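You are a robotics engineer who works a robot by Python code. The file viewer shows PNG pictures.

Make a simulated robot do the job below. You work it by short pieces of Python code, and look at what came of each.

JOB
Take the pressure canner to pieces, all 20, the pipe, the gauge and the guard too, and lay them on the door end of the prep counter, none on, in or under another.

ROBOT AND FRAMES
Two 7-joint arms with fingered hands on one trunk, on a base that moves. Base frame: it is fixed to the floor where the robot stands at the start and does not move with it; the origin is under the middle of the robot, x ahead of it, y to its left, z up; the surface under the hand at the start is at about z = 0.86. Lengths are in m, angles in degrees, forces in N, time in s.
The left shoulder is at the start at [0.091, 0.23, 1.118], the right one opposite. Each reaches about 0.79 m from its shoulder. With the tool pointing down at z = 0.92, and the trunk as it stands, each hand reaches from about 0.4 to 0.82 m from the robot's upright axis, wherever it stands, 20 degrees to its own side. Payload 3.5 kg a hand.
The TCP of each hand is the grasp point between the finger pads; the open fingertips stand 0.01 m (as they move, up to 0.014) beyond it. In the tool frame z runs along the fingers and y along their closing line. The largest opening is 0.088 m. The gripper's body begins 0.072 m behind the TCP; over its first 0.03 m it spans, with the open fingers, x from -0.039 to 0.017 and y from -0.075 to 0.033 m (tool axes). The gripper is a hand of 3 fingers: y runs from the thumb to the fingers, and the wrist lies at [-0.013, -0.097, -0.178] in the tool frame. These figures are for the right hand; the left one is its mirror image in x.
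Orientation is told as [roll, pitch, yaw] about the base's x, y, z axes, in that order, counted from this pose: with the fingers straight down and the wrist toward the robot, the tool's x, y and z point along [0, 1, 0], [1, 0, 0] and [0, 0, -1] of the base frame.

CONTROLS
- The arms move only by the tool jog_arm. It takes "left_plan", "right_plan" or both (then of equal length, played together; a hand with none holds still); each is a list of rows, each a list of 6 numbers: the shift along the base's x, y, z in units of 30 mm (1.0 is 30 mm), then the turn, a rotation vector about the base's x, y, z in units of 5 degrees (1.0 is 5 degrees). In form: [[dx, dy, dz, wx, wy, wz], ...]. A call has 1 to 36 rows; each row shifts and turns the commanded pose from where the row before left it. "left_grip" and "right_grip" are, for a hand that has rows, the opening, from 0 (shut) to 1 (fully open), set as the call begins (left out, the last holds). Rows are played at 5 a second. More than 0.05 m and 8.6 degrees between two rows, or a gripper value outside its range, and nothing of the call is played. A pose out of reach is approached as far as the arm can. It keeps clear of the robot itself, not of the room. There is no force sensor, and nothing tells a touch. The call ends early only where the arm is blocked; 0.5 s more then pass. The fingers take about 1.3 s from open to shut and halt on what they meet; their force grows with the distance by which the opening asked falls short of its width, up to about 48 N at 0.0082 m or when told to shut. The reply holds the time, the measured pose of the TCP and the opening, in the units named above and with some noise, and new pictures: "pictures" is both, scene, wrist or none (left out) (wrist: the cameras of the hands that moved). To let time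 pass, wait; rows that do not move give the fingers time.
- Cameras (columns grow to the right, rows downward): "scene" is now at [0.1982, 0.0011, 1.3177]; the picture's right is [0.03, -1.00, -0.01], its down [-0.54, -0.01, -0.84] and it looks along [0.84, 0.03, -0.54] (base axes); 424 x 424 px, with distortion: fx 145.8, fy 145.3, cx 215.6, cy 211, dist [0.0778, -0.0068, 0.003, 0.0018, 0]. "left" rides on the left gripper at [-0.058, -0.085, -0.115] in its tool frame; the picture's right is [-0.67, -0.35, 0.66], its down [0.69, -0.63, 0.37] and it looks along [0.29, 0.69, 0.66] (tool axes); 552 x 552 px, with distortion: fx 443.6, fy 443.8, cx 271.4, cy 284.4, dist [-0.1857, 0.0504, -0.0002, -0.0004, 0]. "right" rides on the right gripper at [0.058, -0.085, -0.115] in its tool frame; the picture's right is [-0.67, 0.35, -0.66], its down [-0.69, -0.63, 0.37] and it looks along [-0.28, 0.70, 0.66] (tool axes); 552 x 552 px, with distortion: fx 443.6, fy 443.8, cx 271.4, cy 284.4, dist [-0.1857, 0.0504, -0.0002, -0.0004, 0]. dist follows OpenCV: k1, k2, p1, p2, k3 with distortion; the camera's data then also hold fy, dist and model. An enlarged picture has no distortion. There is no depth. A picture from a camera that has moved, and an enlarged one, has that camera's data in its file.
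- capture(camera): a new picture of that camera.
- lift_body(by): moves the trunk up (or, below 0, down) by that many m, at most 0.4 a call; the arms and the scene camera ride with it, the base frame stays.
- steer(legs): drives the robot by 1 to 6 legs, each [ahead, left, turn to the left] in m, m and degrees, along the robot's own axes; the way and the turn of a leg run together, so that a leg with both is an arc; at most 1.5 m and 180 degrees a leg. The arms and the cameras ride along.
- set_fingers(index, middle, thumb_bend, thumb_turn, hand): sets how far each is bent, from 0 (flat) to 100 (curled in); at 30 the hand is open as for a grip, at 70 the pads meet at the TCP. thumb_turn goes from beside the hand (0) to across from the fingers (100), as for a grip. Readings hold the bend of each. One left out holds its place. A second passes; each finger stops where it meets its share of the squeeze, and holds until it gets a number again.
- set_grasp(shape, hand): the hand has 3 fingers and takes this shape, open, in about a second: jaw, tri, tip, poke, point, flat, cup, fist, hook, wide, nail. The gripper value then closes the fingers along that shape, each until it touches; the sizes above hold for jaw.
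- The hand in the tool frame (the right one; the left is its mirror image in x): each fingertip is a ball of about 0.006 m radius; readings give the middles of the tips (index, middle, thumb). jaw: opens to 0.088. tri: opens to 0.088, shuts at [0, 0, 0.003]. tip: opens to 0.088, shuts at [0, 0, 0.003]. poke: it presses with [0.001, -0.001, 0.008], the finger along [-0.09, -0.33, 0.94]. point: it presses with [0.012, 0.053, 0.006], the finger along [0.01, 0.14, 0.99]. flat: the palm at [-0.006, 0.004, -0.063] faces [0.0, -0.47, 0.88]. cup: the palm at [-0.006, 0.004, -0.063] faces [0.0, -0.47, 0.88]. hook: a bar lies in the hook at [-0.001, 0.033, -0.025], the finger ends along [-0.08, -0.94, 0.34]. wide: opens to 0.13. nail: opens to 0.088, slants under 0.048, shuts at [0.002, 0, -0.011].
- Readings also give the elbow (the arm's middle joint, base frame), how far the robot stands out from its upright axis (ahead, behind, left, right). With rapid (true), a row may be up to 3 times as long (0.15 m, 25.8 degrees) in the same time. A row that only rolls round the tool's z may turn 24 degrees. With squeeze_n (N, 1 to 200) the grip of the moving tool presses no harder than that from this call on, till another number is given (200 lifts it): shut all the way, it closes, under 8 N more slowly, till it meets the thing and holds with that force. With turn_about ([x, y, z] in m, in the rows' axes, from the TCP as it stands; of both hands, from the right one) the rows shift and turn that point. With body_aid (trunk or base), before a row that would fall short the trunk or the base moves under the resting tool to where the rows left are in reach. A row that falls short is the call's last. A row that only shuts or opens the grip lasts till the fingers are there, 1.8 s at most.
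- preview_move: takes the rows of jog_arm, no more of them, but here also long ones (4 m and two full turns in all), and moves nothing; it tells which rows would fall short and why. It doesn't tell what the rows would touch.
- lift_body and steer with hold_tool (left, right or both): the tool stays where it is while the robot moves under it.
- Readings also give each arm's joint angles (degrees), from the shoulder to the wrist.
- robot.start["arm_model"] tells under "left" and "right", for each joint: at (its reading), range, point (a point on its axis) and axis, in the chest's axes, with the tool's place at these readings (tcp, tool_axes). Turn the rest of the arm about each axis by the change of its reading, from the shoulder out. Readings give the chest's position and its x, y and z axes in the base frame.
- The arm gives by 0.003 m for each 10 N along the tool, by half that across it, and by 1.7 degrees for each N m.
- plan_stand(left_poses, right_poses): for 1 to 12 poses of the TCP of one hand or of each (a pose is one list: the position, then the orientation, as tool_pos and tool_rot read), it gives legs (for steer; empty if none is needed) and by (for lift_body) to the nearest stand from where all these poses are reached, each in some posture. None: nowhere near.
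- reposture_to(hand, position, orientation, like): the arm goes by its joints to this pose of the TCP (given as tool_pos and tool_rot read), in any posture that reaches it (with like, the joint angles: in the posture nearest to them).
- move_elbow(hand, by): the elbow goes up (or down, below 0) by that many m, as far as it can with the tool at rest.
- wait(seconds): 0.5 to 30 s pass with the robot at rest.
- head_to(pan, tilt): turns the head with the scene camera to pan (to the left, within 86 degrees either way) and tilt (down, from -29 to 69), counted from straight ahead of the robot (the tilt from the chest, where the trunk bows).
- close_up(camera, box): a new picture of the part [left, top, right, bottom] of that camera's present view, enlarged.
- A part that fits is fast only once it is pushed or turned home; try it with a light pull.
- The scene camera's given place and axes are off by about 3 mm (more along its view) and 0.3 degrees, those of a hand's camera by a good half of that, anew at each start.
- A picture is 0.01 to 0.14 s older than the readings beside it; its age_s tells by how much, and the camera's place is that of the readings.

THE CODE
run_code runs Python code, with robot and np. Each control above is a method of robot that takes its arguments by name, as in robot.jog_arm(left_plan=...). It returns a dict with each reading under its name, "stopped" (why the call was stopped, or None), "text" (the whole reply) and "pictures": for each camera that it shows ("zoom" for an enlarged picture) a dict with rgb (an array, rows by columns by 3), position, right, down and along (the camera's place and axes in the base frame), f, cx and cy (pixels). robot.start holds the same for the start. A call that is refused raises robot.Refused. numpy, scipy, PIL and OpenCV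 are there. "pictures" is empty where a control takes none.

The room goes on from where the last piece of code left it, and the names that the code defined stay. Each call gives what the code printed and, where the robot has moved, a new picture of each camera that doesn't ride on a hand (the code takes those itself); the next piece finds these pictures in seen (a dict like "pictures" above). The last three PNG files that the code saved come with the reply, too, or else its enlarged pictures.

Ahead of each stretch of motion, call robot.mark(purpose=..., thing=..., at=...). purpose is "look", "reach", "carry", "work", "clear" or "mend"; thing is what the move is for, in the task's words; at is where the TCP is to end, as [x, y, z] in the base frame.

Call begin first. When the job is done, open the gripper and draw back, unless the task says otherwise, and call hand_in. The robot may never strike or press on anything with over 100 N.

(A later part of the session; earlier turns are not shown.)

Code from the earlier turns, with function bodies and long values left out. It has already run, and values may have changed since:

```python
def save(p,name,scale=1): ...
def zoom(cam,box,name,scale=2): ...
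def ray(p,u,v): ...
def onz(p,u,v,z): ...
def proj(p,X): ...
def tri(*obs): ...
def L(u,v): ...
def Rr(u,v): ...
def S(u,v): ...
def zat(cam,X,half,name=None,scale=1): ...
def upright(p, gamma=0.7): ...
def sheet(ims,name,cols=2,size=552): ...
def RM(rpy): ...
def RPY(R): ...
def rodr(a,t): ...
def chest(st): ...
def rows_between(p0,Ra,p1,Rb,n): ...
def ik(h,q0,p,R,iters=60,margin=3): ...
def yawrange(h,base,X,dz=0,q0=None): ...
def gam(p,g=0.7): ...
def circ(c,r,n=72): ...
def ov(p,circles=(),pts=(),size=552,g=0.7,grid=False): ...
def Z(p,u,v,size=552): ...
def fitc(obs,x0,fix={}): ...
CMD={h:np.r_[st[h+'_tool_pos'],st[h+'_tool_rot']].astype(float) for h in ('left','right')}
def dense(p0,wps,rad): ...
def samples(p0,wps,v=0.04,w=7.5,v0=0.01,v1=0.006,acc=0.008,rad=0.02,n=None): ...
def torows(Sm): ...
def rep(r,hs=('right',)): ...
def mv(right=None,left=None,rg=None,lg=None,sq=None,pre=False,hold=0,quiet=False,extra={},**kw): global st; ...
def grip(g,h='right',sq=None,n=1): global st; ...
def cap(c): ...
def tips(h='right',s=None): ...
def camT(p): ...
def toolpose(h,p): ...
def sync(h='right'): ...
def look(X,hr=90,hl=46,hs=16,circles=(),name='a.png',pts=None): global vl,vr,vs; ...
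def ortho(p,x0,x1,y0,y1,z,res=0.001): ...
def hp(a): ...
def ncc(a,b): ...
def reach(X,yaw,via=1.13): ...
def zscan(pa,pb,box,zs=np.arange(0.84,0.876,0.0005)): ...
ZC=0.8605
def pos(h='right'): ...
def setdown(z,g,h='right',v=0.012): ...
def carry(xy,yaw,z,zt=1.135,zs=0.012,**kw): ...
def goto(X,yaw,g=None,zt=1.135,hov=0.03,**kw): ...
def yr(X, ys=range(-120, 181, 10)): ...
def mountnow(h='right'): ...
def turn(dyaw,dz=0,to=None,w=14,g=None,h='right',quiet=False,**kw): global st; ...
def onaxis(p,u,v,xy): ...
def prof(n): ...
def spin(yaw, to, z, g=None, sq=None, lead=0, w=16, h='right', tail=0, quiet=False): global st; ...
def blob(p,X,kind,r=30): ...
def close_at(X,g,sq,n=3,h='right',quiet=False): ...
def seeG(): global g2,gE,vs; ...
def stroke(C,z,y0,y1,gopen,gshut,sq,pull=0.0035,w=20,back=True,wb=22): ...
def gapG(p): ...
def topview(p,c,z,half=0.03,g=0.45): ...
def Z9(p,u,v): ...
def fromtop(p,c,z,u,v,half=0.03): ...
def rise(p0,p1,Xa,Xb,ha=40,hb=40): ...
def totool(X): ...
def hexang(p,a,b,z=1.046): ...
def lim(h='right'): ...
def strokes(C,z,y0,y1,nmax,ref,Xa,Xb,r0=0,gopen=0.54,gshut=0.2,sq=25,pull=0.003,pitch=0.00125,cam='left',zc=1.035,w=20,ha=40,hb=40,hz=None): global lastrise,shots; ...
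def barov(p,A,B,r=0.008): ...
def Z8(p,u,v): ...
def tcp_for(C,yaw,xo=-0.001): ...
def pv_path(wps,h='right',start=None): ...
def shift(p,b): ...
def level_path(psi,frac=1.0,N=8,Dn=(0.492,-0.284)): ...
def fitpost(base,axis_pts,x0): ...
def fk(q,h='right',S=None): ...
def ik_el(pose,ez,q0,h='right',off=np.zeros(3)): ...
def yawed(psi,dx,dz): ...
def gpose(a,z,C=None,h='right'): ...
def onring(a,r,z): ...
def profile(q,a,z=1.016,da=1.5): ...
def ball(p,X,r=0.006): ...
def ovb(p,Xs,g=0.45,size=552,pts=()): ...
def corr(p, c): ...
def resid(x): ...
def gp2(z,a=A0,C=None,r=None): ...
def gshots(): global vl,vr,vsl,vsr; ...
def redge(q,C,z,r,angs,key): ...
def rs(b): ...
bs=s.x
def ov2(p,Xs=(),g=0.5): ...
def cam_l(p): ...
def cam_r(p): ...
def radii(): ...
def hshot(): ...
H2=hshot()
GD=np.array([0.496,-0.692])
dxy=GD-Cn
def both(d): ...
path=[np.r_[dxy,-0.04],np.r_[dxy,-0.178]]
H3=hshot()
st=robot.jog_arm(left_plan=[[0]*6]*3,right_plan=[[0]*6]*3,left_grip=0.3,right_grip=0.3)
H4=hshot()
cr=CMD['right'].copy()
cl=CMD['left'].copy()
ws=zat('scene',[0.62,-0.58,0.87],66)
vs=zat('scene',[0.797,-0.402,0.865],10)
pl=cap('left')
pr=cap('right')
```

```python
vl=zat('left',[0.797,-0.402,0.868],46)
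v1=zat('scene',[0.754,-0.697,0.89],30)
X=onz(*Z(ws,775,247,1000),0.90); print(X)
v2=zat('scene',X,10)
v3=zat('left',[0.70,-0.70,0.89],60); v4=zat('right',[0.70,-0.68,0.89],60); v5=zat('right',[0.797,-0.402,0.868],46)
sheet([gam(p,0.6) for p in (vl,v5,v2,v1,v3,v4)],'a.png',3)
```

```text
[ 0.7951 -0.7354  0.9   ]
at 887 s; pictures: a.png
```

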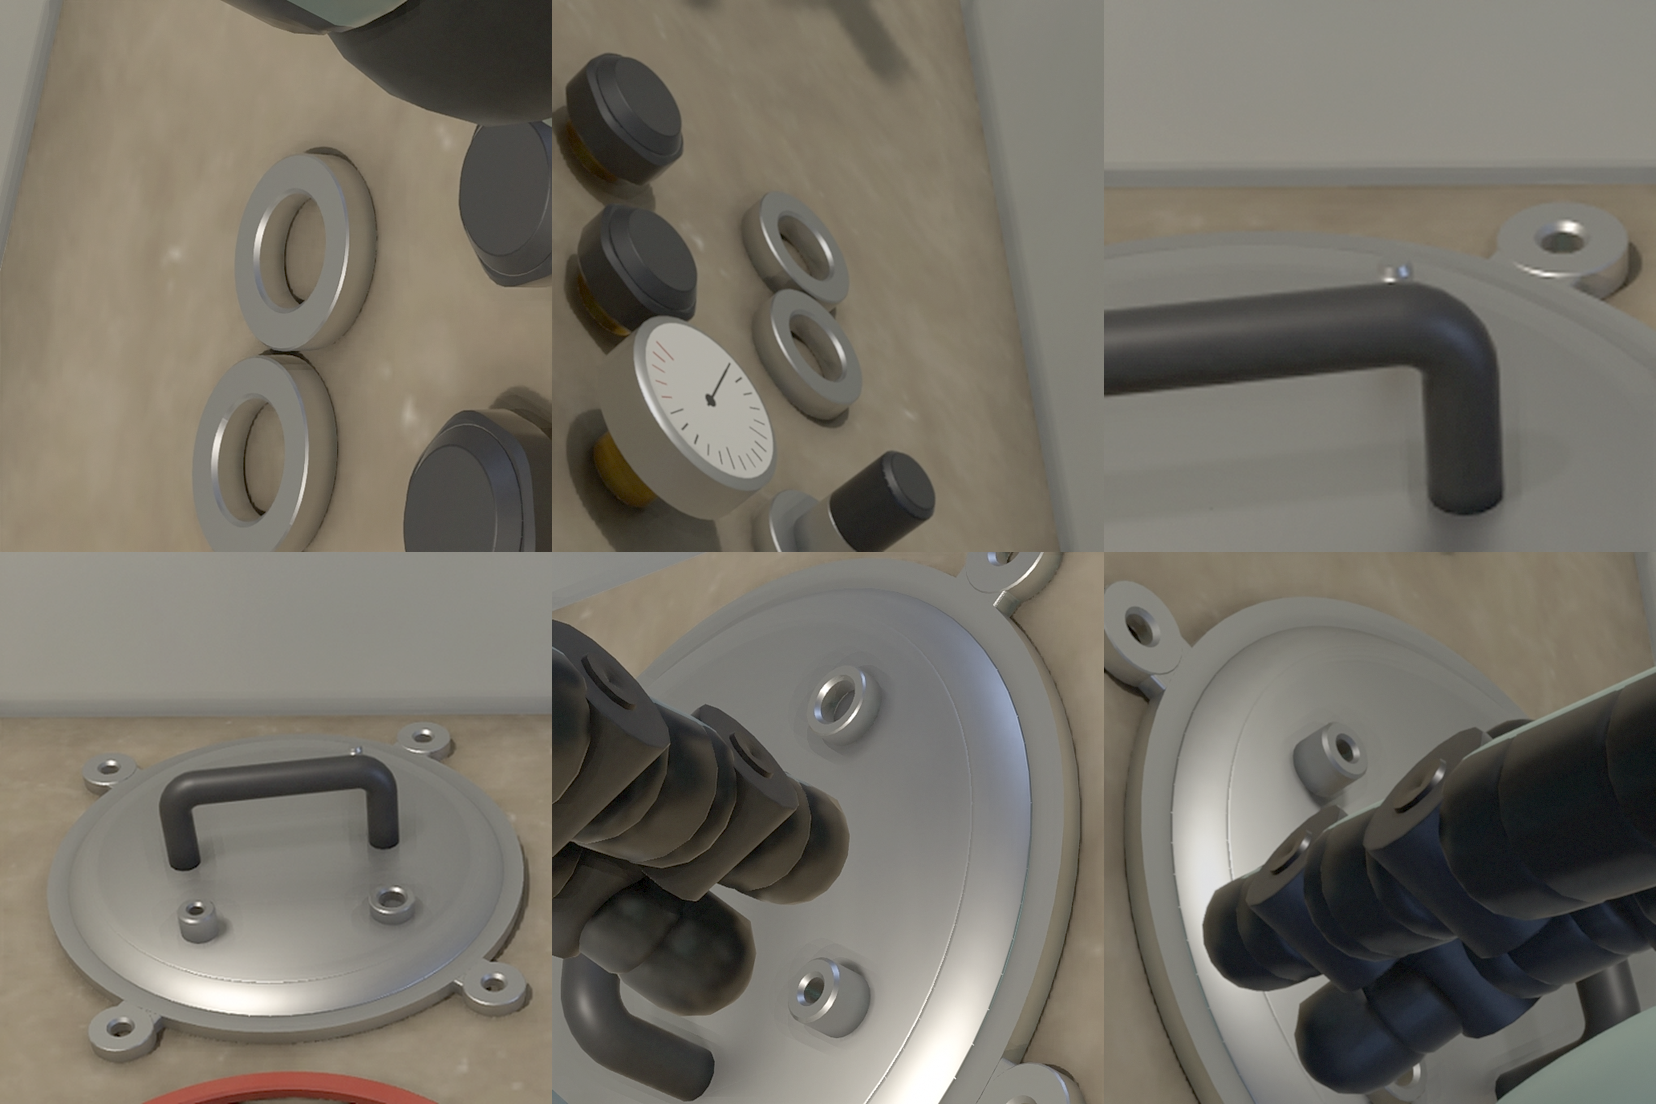

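```python
vl['_c']='left'; v5['_c']='right'
R1,e1=tri(Z(cam_l(vl),251,457),Z(cam_r(v5),802,249),Z(shift(vs,bs),204,295)); R2,e2=tri(Z(cam_l(vl),292,251),Z(cam_r(v5),811,348),Z(shift(vs,bs),402,295)); print(R1,e1,R2,e2,np.linalg.norm(R1-R2))
print('outer',np.linalg.norm(onz(*Z(cam_l(vl),308,154),R2[2])-onz(*Z(cam_l(vl),279,349),R2[2])),'inner',np.linalg.norm(onz(*Z(cam_l(vl),300,195),R2[2])-onz(*Z(cam_l(vl),284,308),R2[2])))
for pitch in (0,-10,-20,10,20):
  for yaw in (0,-20):
    print(pitch,yaw,(RM([0,pitch,yaw])@[0,0,1]).round(2),pv_path([[0.79,-0.385,1.0,0,pitch,yaw],[0.797,-0.383,0.876,0,pitch,yaw],[0.797,-0.355,0.876,0,pitch,yaw]],h='left')[:260].replace('\n',' '))
```

```text
[ 0.7961 -0.3842  0.8683] [0.0022, 0.003, 0.0014] [ 0.7933 -0.425   0.8679] [0.0024, 0.0035, 0.0017] 0.04089792170758803
outer 0.03961862829827212 inner 0.02294036566596334
0 0 [ 0.  0. -1.] left hand would fall short: row 1, 2, 3 (row 1: the arm is stretched; short by 0.014 m and 2.0 degrees; the last pose is in reach with the trunk moved by -0.05 m; with body_aid the robot looks for a place from which the rows are in reach) left fingertips at th
0 -20 [ 0.  0. -1.] left hand would fall short: row 1, 2, 3 (row 1: the arm is stretched; short by 0.037 m and 3.0 degrees; the last pose is in reach with the trunk moved by -0.1 m; with body_aid the robot looks for a place from which the rows are in reach) left fingertips at the
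-10 0 [ 0.17  0.   -0.98] every row is in reach left fingertips at the last pose, as now bent (base frame): [[0.847, -0.361, 0.883], [0.847, -0.347, 0.882], [0.748, -0.356, 0.867]]
-10 -20 [ 0.16 -0.06 -0.98] left hand would fall short: row 1, 2, 3 (row 1: the arm is stretched; short by 0.006 m and 0.0 degrees; the last pose is in reach with the trunk moved by -0.05 m; with body_aid the robot looks for a place from which the rows are in reach) left fingertips at th
-20 0 [ 0.34  0.   -0.94] every row is in reach left fingertips at the last pose, as now bent (base frame): [[0.845, -0.361, 0.891], [0.845, -0.347, 0.89], [0.751, -0.356, 0.858]]
-20 -20 [ 0.32 -0.12 -0.94] left hand would fall short: row 3 (row 3: the arm is stretched; short by 0.016 m and 0.0 degrees; the last pose is in reach with the trunk moved by -0.1 m; with body_aid the robot looks for a place from which the rows are in reach) left fingertips at the last 
10 0 [-0.17  0.   -0.98] left hand would fall short: row 1, 2, 3 (row 1: the arm is stretched; short by 0.051 m and 7.0 degrees; the last pose is in reach with the trunk moved by -0.15 m; with body_aid the robot looks for a place from which the rows are in reach) left fingertips at th
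10 -20 [-0.16  0.06 -0.98] left hand would fall short: row 1, 2, 3 (row 1: the arm is stretched; short by 0.065 m and 7.0 degrees; no clear posture reaches the last pose from here; it does with the base 0.1 m ahead and 0.0 to the left and the trunk moved by -0.15; with body_aid the robo
20 0 [-0.34  0.   -0.94] left hand would fall short: row 1, 2, 3 (row 1: the arm is stretched; short by 0.081 m and 12.0 degrees; no clear posture reaches the last pose from here; it does with the base 0.1 m ahead and 0.0 to the left and the trunk moved by -0.15; with body_aid the rob
20 -20 [-0.32  0.12 -0.94] left hand would fall short: row 1, 2, 3 (row 1: the arm is stretched; short by 0.091 m and 10.0 degrees; no clear posture reaches the last pose from here; it does with the base 0.1 m ahead and 0.0 to the left and the trunk moved by -0.15; with body_aid the rob
at 892 s; pictures: scene
```

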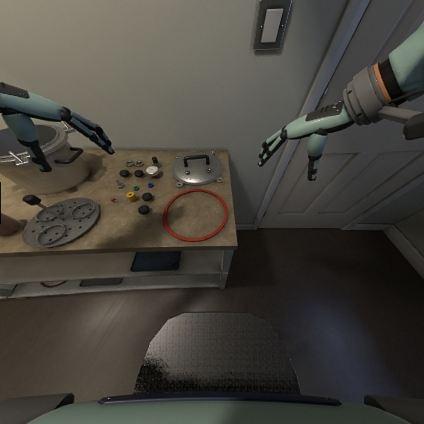

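```python
robot.mark(purpose='mend',thing='weight ring',at=[0.797,-0.36,0.872])
st=robot.set_grasp(shape='poke',hand='left'); print(st['left_fingertips'])
sync('left')
mv(left=[[0.76,-0.39,1.04,0,-10,-5],[0.795,-0.384,0.915,0,-10,0]],rad=[(0.15,0.09)])
print(st['left_fingertips'],tips('left'),st['left_elbow'],st['left_joint angles'])
vl=zat('left',[0.795,-0.395,0.875],120); vr=zat('right',[0.785,-0.385,0.89],50); vs=zat('scene',[0.785,-0.385,0.89],16)
vl['_c']='left'; vr['_c']='right'
cs=[([R1[0],R1[1],0.868],0.0115),([R2[0],R2[1],0.868],0.0115)]
sheet([ov(p,cs,g=0.6) for p in (cam_l(vl),cam_r(vr),shift(vs,bs))],'a.png',3)
pl=cap('left'); sheet([gam(pl,0.6)],'b.png',1,800)
```

```text
[[-0.0017, 0.0062, 0.0041], [0.0076, -0.0027, -0.0366], [-0.0099, 0.0024, -0.0326]]
t=898.1 left [0.7974, -0.3839, 0.9155] [-0.2, -9.7, 0.0] err_mm [2.4 0.1 0.5] [-0.2  0.3  0. ] open 0.0 stop None
[[-0.0015, 0.0002, 0.0026], [0.0072, -0.0029, -0.0395], [-0.0053, -0.0031, -0.0341]] [[ 0.798  -0.3854  0.913 ]
 [ 0.7879 -0.3766  0.9539]
 [ 0.7886 -0.3891  0.9486]] [0.377, -0.3774, 1.0645] [79.3, 49.0, -42.6, 36.9, 78.5, -55.9, 20.5]
at 898 s; pictures: scene, a.png, b.png
```

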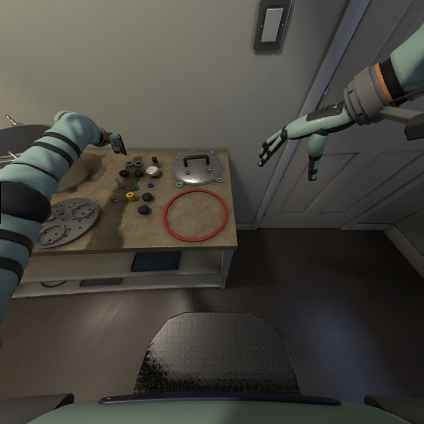

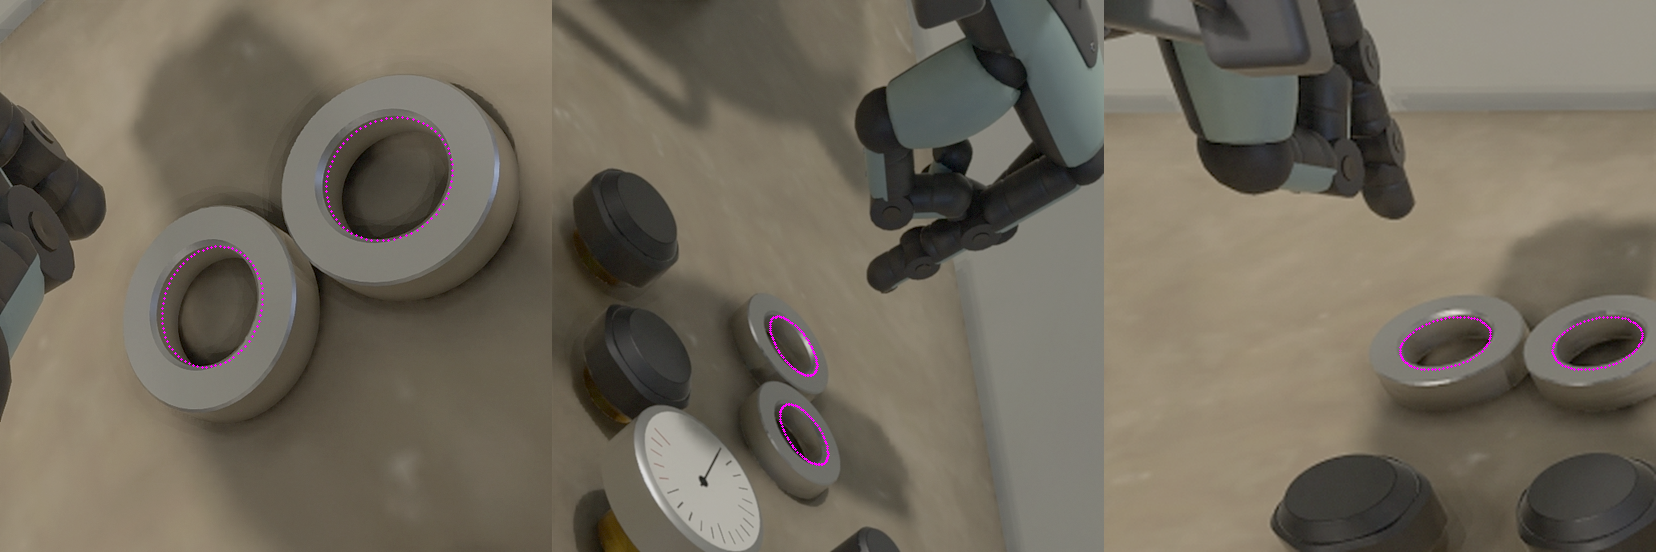

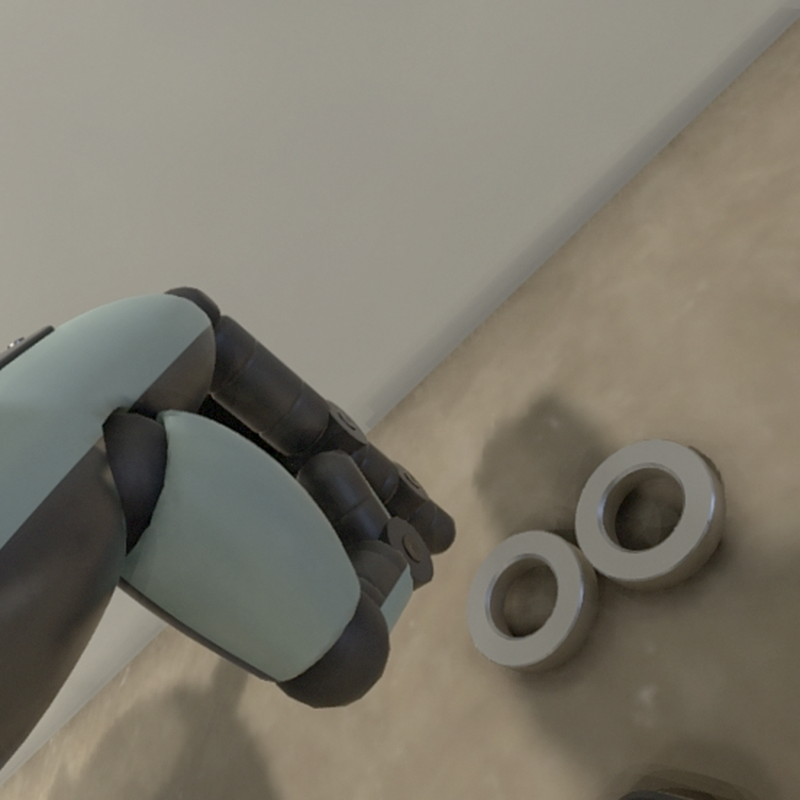

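```python
sync('left')
mv(left=[[0.795,-0.382,0.8705,0,-10,0],[0.795,-0.358,0.8705,0,-10,0]],rad=[(0.004,0.003)],v=0.008,v0=0.005,v1=0.003,acc=0.002)
robot.mark(purpose='clear',thing='weight ring',at=[0.47,-0.47,1.10])
mv(left=[[0.795,-0.361,0.874,0,-10,0],[0.793,-0.361,0.92,0,-10,0]],rad=0.003,v=0.012,v0=0.003,v1=0.012,acc=0.004)
vl=zat('left',[0.795,-0.395,0.875],140); vr=zat('right',[0.785,-0.385,0.88],50); vs=zat('scene',[0.785,-0.385,0.88],18)
sheet([gam(p,0.6) for p in (vl,vr,vs)],'a.png',3)
```

```text
t=901.2 left [0.7932, -0.3579, 0.8704] [0.0, -9.8, 0.1] err_mm [-1.8  0.1 -0.1] [0.  0.2 0.1] open 0.0 stop None
t=902.8 left [0.79, -0.3618, 0.92] [-0.1, -9.7, 0.1] err_mm [-3.  -0.8  0. ] [-0.1  0.3  0.1] open 0.0 stop None
at 903 s; pictures: scene, a.png
```

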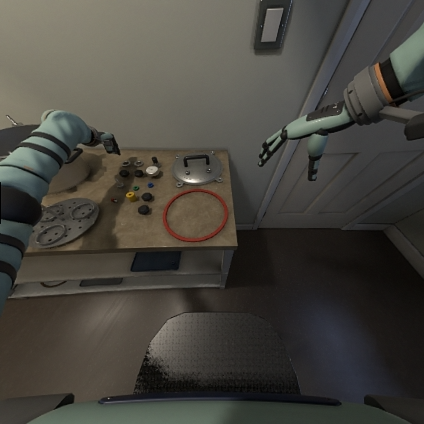

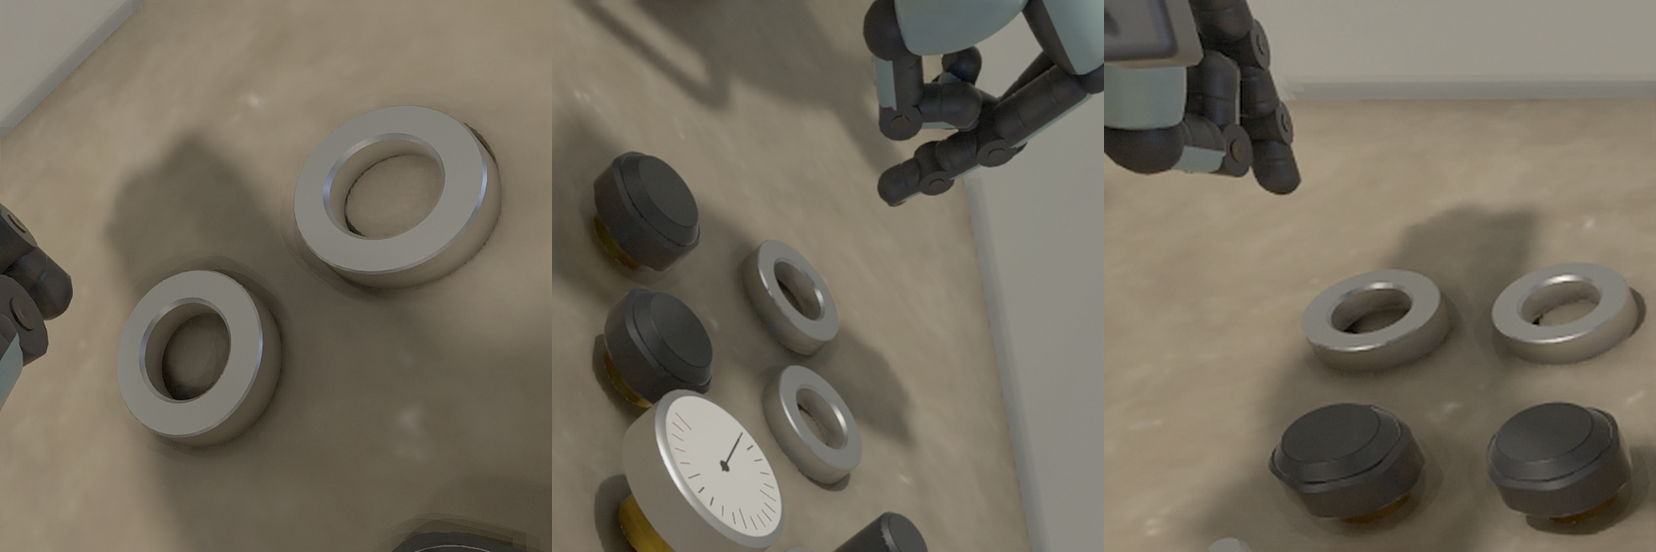

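```python
sync('left')
mv(left=[[0.74,-0.39,1.06,0,-10,-5],[0.42,-0.46,1.15,0,0,-45]],rad=[(0.09,0.15)],v0=0.012)
st=robot.set_grasp(shape='jaw',hand='left'); print(st['left_opening'],st['right_opening'],st['left_elbow'])
robot.mark(purpose='look',thing='pieces of the pressure canner',at=[0.42,-0.46,1.15])
st=robot.head_to(pan=25,tilt=42)
ws=zat('scene',[0.60,-0.36,0.88],100); sheet([gam(ws,0.65)],'a.png',1,1000)
pr=cap('right'); pl=cap('left'); sheet([gam(pl,0.6),gam(pr,0.6)],'b.png',2)
```

```text
t=906.7 left [0.4196, -0.4608, 1.1486] [-0.2, 0.1, -44.8] err_mm [-0.4 -0.8 -1.4] [-0.2  0.1  0.2] open 0.0 stop None
0.081 0.085 [0.1493, -0.2239, 1.2182]
at 909 s; pictures: scene, a.png, b.png
```

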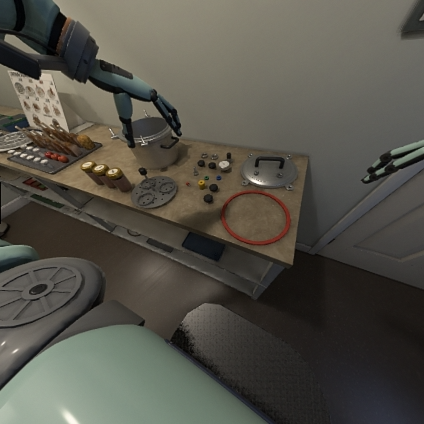

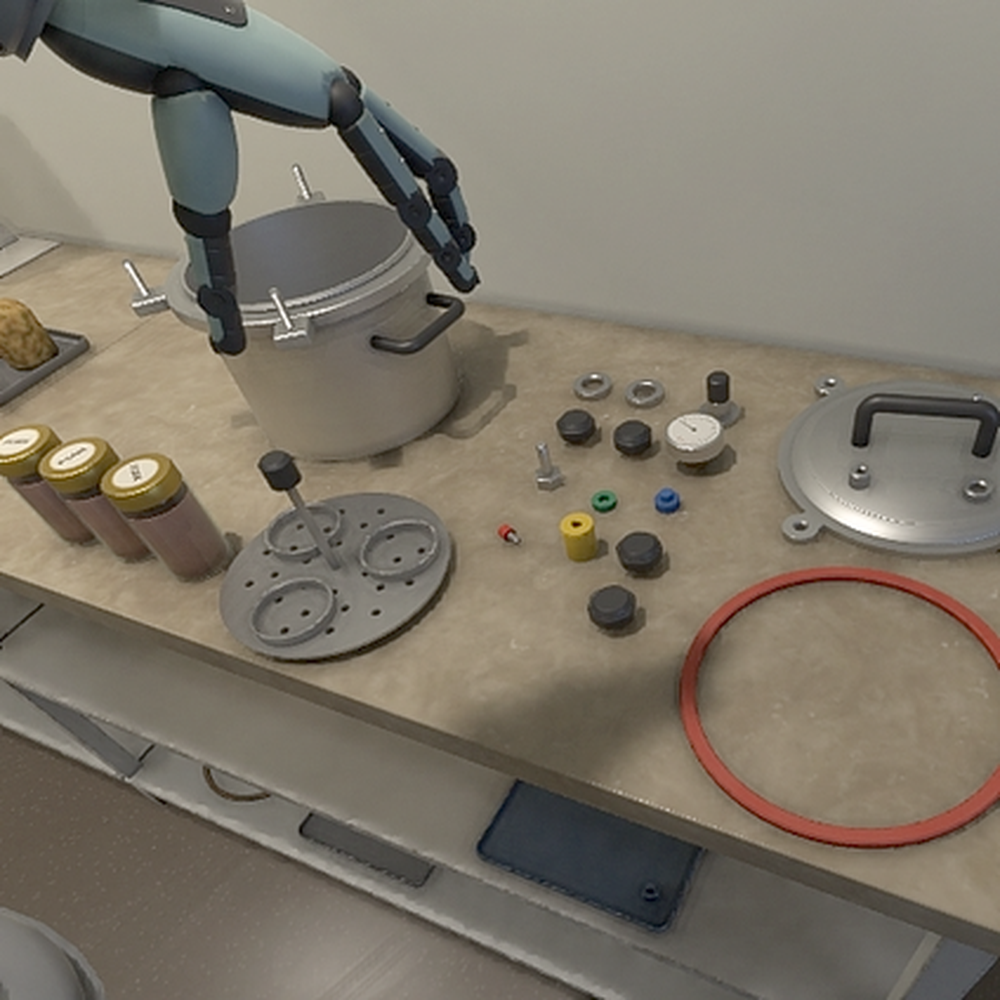

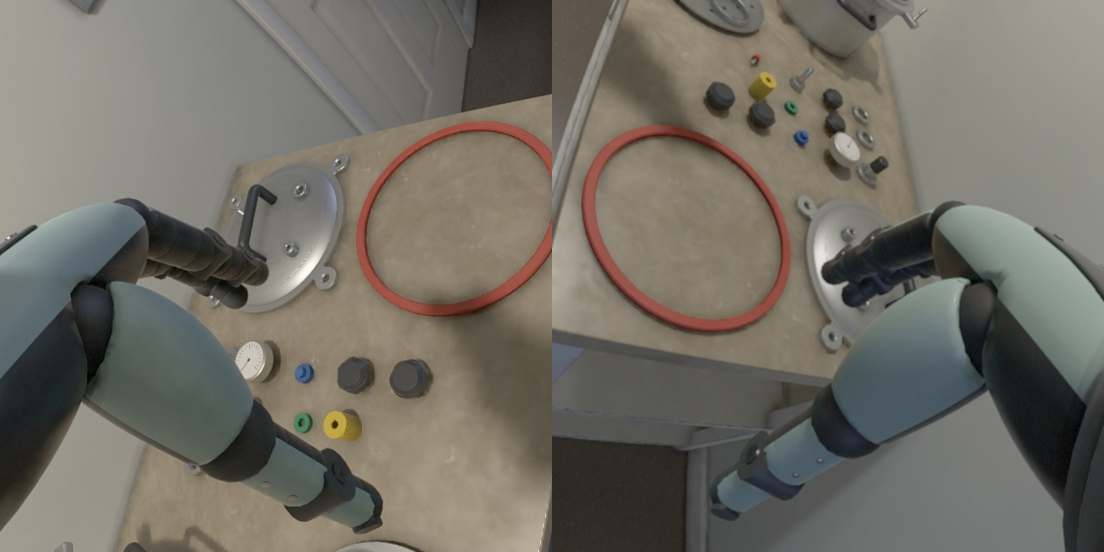

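```python
v3=zat('left',[0.775,-0.70,0.89],60); v1=zat('scene',[0.76,-0.70,0.89],28); v2=zat('scene',[0.475,-0.17,0.88],24)
sheet([gam(p,0.6) for p in (v3,v1,v2)],'a.png',3)
print(st['left_opening'],st['right_opening'],st['left_tool_pos'],st['right_tool_pos'])
```

```text
0.0832 0.085 [0.4214, -0.4597, 1.1476] [0.4216, -0.9011, 1.0987]
at 909 s; pictures: a.png
```

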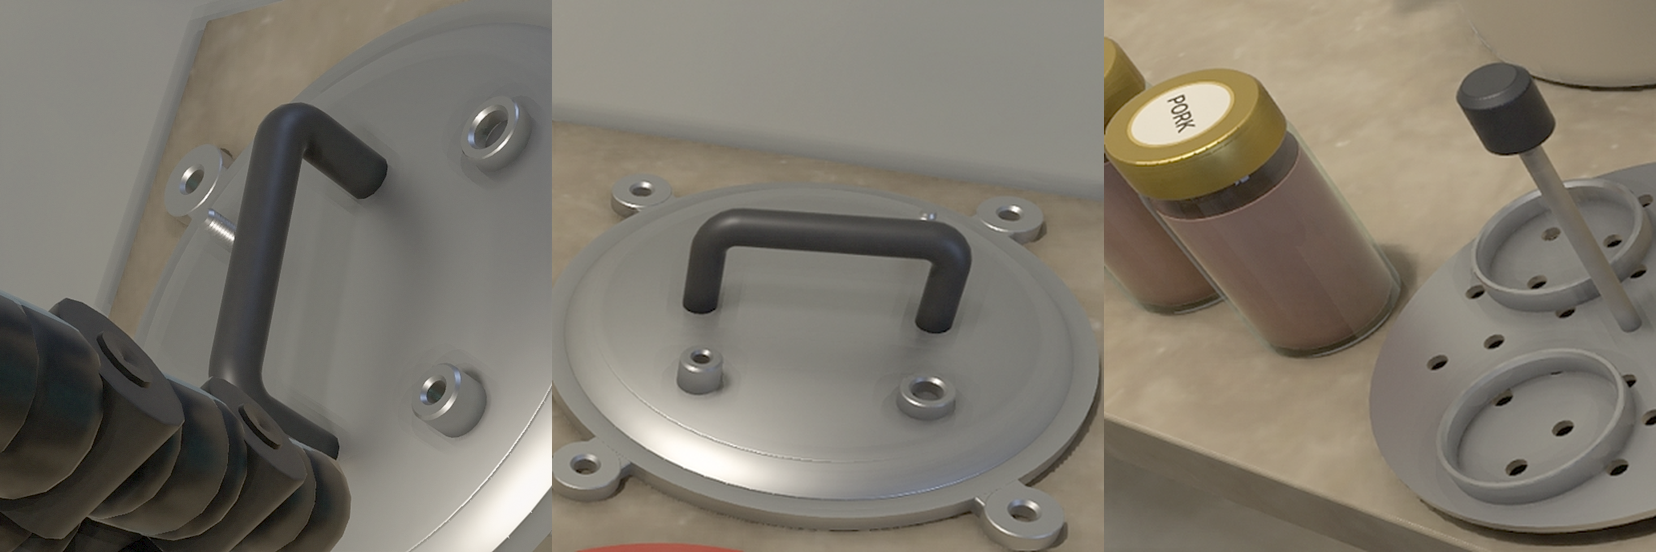

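Request:
hand_in()

```text
Handed in.
```

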